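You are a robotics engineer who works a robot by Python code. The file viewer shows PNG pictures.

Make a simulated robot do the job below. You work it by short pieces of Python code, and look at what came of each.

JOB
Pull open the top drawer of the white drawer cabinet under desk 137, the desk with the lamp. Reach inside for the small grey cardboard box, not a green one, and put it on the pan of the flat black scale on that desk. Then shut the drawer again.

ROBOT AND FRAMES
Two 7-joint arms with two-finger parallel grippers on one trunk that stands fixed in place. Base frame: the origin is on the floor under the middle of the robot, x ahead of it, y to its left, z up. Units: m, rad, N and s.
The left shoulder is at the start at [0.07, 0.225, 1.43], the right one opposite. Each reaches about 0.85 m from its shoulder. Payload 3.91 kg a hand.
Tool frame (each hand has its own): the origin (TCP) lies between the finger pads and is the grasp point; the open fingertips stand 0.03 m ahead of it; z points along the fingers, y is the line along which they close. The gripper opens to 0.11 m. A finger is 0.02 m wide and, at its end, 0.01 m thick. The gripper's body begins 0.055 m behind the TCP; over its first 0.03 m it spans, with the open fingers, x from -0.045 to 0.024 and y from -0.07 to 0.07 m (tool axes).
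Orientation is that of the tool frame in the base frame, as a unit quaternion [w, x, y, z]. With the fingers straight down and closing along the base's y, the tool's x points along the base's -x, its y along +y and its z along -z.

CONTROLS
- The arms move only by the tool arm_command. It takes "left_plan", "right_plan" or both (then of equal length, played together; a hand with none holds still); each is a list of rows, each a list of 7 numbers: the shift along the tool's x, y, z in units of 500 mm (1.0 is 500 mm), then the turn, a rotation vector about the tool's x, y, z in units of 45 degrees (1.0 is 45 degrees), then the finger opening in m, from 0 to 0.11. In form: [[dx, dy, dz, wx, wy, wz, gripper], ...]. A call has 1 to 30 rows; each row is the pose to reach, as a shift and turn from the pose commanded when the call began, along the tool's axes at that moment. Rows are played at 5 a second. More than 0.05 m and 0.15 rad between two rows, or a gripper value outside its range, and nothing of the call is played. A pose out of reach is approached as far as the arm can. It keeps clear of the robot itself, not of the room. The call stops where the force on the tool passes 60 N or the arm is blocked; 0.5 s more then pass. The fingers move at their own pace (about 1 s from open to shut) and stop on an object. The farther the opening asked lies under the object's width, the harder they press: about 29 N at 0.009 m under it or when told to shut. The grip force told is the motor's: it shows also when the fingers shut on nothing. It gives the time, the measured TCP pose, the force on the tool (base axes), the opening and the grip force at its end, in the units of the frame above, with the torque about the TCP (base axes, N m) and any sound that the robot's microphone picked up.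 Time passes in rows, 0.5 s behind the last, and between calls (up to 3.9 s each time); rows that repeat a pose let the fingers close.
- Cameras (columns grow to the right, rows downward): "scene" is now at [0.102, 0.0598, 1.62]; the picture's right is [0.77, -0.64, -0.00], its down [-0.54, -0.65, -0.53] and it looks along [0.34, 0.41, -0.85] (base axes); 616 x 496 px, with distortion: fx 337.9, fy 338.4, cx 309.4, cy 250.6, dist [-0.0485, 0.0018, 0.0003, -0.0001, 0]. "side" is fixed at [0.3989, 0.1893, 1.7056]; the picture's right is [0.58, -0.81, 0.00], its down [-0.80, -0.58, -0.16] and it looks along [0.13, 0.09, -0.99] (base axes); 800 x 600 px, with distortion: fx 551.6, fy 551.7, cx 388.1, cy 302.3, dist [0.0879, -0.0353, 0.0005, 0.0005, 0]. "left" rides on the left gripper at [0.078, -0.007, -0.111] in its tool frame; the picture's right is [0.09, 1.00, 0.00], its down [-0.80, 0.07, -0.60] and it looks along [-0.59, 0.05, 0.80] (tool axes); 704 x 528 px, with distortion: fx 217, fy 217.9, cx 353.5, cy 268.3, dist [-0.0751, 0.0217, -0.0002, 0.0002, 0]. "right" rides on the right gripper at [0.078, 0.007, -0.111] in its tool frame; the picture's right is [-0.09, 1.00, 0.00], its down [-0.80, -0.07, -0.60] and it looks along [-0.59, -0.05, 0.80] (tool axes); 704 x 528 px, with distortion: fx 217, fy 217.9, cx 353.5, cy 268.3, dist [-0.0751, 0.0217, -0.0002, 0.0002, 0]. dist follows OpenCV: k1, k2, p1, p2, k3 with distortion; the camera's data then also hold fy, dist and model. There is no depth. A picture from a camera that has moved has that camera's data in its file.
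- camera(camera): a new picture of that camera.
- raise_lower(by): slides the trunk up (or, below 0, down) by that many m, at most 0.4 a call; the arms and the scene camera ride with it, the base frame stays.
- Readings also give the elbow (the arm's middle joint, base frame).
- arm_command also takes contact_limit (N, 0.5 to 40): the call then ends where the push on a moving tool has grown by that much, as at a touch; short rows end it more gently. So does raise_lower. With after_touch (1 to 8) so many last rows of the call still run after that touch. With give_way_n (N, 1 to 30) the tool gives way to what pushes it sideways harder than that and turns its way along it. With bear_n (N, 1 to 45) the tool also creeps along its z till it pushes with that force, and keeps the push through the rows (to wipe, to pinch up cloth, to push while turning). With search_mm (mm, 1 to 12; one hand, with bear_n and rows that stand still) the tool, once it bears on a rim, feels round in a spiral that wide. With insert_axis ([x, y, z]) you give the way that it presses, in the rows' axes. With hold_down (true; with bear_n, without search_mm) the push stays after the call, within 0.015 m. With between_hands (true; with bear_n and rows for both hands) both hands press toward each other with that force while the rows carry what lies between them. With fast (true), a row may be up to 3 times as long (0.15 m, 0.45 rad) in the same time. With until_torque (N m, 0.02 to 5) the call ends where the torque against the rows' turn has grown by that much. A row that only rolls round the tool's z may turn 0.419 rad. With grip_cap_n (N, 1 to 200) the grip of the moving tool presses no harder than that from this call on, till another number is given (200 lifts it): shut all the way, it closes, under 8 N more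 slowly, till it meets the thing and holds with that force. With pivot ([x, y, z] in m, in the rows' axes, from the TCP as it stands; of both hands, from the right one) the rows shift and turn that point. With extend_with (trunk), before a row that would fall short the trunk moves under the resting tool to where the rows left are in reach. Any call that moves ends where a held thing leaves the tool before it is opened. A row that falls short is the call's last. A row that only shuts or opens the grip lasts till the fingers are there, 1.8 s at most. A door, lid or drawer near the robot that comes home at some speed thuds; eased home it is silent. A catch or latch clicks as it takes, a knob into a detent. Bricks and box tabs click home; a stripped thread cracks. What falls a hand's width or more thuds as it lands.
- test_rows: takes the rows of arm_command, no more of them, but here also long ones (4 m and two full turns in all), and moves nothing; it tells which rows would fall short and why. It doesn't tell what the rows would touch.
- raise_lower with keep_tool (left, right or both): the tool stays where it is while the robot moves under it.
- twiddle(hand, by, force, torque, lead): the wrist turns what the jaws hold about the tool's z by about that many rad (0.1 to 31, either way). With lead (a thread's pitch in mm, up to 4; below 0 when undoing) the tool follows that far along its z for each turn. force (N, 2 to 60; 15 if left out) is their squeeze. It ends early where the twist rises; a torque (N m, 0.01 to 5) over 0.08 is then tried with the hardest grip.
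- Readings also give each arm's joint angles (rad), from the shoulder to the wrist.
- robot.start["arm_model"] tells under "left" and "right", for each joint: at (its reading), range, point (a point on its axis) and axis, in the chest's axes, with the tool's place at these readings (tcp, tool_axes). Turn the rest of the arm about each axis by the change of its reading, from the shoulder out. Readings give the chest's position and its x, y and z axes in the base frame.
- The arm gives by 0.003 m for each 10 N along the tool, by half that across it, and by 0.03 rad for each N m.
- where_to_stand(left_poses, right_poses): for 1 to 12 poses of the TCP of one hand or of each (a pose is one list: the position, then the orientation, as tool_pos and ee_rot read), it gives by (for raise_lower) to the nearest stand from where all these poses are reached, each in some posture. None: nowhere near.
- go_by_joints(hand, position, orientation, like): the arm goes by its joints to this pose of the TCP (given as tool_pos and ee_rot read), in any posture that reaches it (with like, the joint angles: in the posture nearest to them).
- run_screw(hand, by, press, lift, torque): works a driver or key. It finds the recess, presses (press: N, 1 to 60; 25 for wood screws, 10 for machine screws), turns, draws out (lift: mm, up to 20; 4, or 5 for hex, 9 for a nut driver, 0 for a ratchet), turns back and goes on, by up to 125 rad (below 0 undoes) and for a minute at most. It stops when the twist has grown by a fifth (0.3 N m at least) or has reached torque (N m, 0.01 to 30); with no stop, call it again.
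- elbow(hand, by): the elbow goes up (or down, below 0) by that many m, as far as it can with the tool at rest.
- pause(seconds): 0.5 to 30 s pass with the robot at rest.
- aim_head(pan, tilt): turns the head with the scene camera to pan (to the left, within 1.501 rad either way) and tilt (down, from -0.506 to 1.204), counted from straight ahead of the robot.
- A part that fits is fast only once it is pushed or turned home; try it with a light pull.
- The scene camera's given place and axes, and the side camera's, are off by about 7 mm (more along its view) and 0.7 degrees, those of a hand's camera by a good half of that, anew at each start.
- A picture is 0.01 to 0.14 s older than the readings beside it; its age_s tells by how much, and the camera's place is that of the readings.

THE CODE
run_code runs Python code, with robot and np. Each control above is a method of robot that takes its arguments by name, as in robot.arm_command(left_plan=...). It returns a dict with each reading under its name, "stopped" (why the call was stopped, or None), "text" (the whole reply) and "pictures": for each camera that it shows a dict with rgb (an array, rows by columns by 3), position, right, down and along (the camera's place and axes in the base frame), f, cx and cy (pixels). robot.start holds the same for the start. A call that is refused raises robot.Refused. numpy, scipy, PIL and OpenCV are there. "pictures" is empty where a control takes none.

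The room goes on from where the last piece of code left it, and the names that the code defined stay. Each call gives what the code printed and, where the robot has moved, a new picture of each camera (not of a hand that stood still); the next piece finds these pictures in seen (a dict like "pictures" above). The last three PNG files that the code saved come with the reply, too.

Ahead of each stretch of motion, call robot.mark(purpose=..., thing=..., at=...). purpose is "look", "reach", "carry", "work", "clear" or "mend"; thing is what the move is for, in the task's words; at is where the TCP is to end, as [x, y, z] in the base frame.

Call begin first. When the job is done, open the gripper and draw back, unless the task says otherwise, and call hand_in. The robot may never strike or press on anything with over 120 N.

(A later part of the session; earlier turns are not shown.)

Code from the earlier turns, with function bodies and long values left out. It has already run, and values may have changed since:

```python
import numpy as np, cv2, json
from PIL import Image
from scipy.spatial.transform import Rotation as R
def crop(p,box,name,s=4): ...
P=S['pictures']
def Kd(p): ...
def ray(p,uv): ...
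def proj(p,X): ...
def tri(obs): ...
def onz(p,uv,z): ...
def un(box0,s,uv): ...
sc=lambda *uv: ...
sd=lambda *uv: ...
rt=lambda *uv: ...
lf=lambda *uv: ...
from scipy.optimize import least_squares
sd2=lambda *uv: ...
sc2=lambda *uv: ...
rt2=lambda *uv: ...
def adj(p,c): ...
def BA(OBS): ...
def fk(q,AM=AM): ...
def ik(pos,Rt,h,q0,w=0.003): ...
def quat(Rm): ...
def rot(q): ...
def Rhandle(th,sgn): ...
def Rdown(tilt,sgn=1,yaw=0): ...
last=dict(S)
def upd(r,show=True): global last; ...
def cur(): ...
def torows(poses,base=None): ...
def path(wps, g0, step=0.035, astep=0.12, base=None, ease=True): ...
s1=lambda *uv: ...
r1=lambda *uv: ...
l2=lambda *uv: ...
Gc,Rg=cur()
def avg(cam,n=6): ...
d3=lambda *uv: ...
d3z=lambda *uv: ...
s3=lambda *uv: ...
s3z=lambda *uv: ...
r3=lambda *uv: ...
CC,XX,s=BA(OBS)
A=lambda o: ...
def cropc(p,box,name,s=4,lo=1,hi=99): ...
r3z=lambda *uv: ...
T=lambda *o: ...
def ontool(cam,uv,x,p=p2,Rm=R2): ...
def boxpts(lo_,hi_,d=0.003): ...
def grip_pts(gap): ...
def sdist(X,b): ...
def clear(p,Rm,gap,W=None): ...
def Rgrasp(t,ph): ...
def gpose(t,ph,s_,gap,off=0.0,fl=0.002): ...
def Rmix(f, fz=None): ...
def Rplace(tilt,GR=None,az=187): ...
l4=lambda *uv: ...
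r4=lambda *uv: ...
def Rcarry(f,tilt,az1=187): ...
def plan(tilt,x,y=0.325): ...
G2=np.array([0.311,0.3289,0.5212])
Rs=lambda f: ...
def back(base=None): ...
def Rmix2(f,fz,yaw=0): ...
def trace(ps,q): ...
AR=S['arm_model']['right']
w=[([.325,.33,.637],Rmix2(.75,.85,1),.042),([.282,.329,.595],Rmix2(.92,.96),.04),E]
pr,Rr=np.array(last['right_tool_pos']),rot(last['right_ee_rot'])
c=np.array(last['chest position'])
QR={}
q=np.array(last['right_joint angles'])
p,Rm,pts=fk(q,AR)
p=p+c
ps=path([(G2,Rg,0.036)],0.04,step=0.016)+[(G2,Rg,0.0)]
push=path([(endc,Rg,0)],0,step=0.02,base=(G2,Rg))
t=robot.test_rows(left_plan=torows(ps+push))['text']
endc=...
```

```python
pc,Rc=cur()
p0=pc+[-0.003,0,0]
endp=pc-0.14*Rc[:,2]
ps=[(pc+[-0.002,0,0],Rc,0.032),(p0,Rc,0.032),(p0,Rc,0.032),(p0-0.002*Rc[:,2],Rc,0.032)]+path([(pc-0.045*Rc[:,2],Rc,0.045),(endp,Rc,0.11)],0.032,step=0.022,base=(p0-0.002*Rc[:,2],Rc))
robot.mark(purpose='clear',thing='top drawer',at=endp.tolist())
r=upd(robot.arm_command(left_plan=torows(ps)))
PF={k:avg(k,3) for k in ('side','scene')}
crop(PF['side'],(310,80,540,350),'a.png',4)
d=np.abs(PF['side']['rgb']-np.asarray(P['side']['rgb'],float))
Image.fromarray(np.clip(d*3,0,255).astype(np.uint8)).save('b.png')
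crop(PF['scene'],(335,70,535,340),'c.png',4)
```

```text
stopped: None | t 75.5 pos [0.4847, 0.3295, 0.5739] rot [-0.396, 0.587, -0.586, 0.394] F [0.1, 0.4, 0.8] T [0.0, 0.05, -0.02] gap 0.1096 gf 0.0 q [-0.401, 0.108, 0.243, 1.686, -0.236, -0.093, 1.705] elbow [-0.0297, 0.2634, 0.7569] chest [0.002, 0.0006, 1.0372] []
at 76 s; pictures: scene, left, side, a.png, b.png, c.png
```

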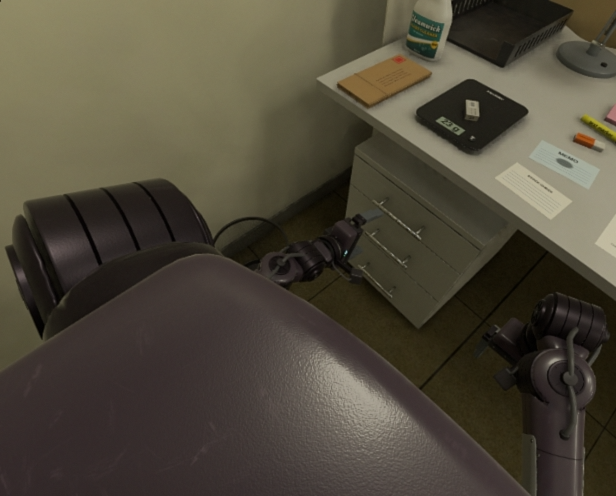

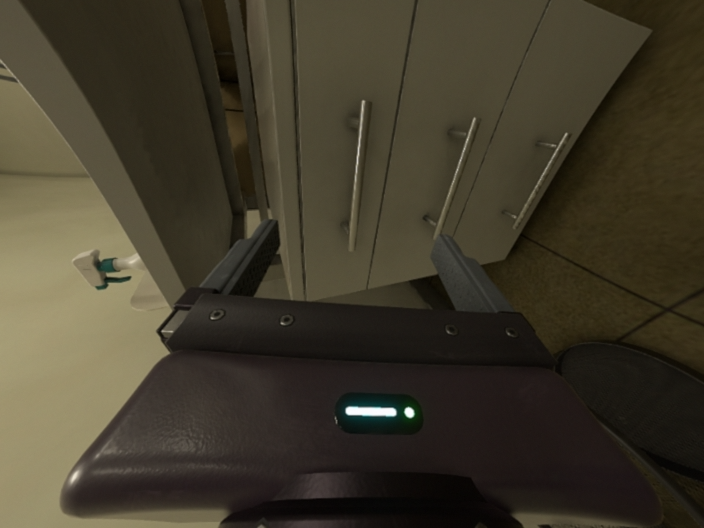

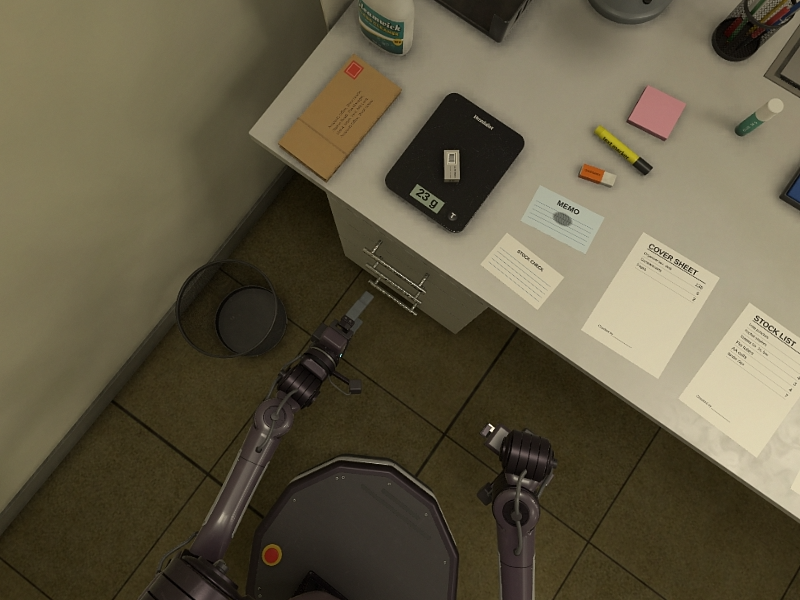

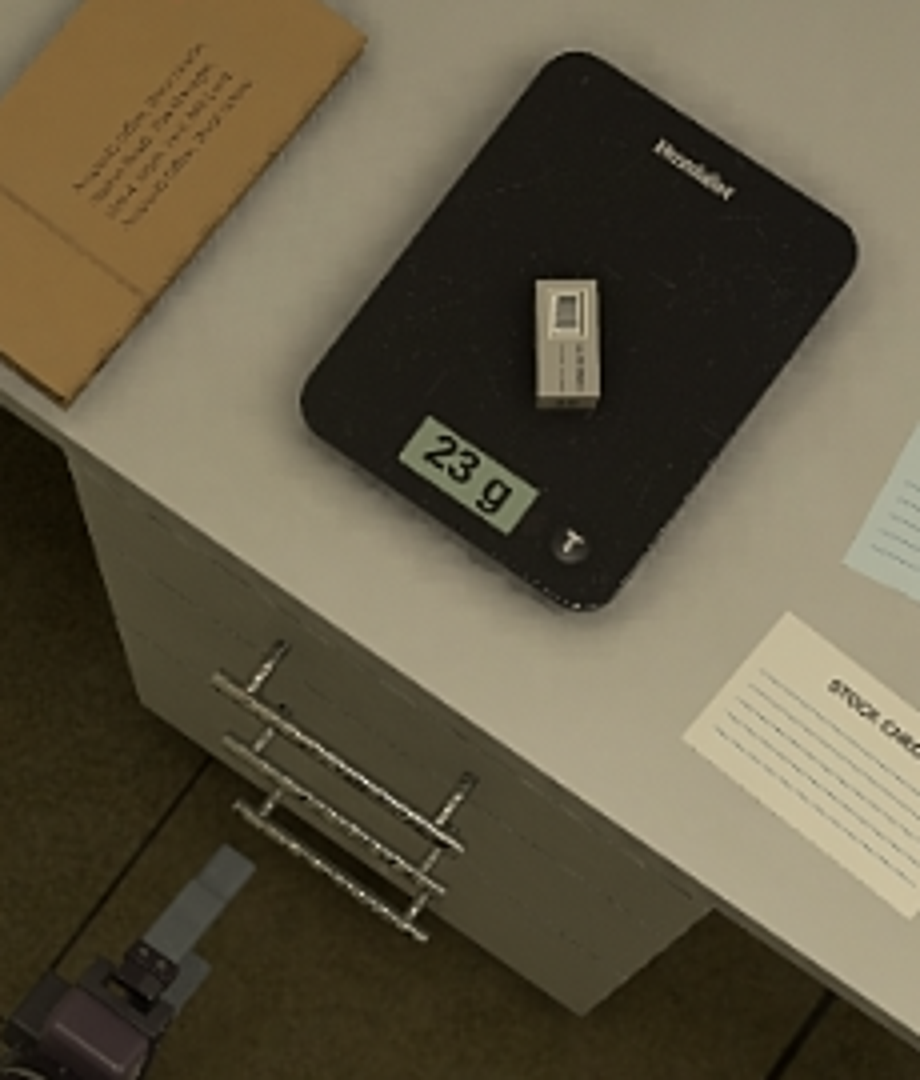

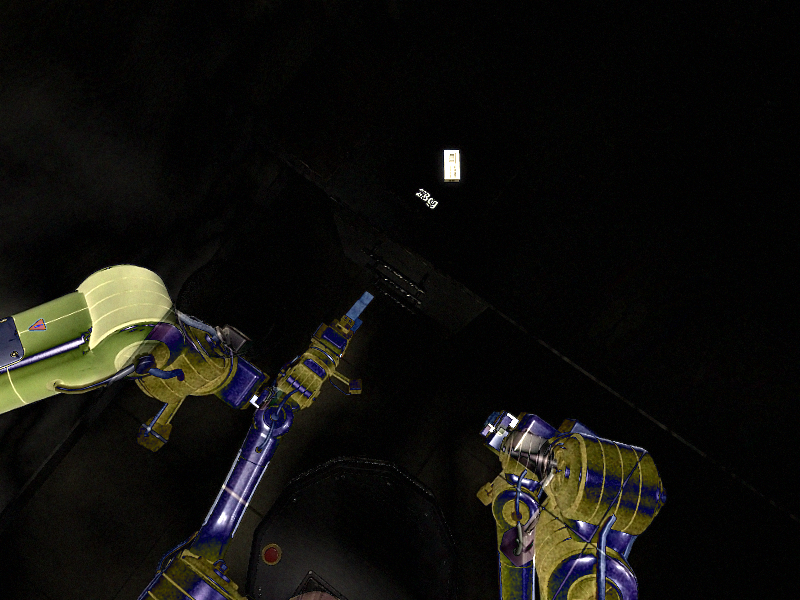

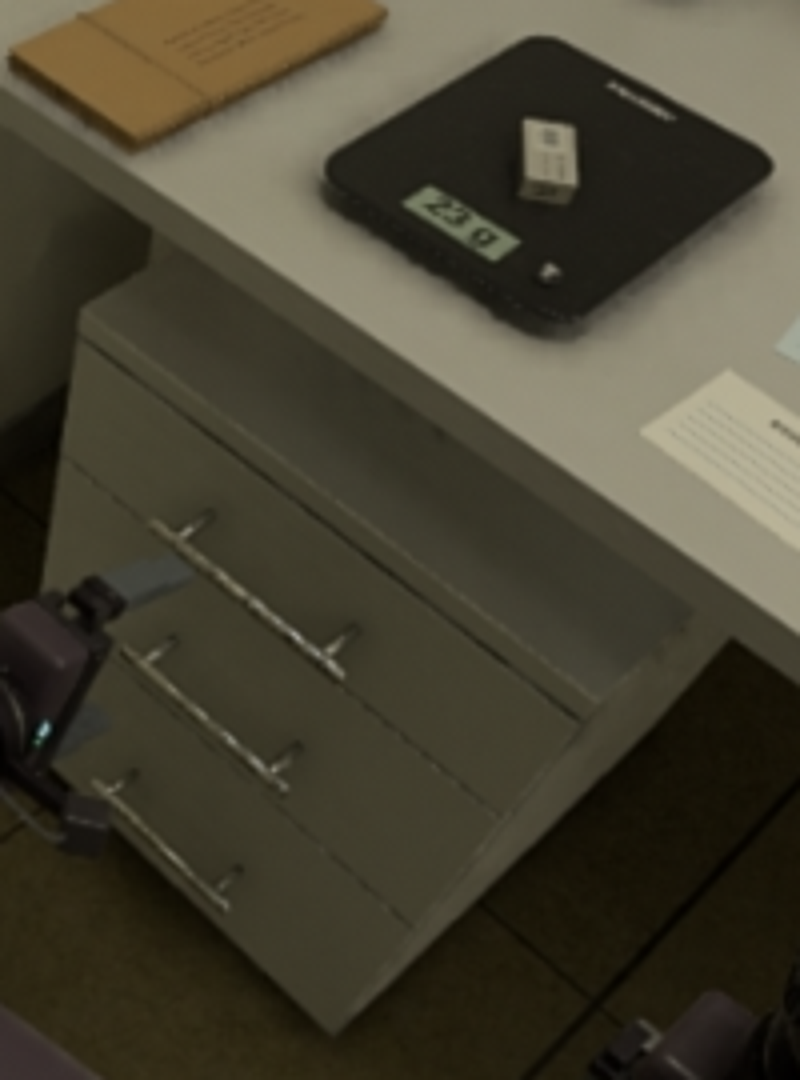

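Request:
hand_in()

```text
Handed in.
```

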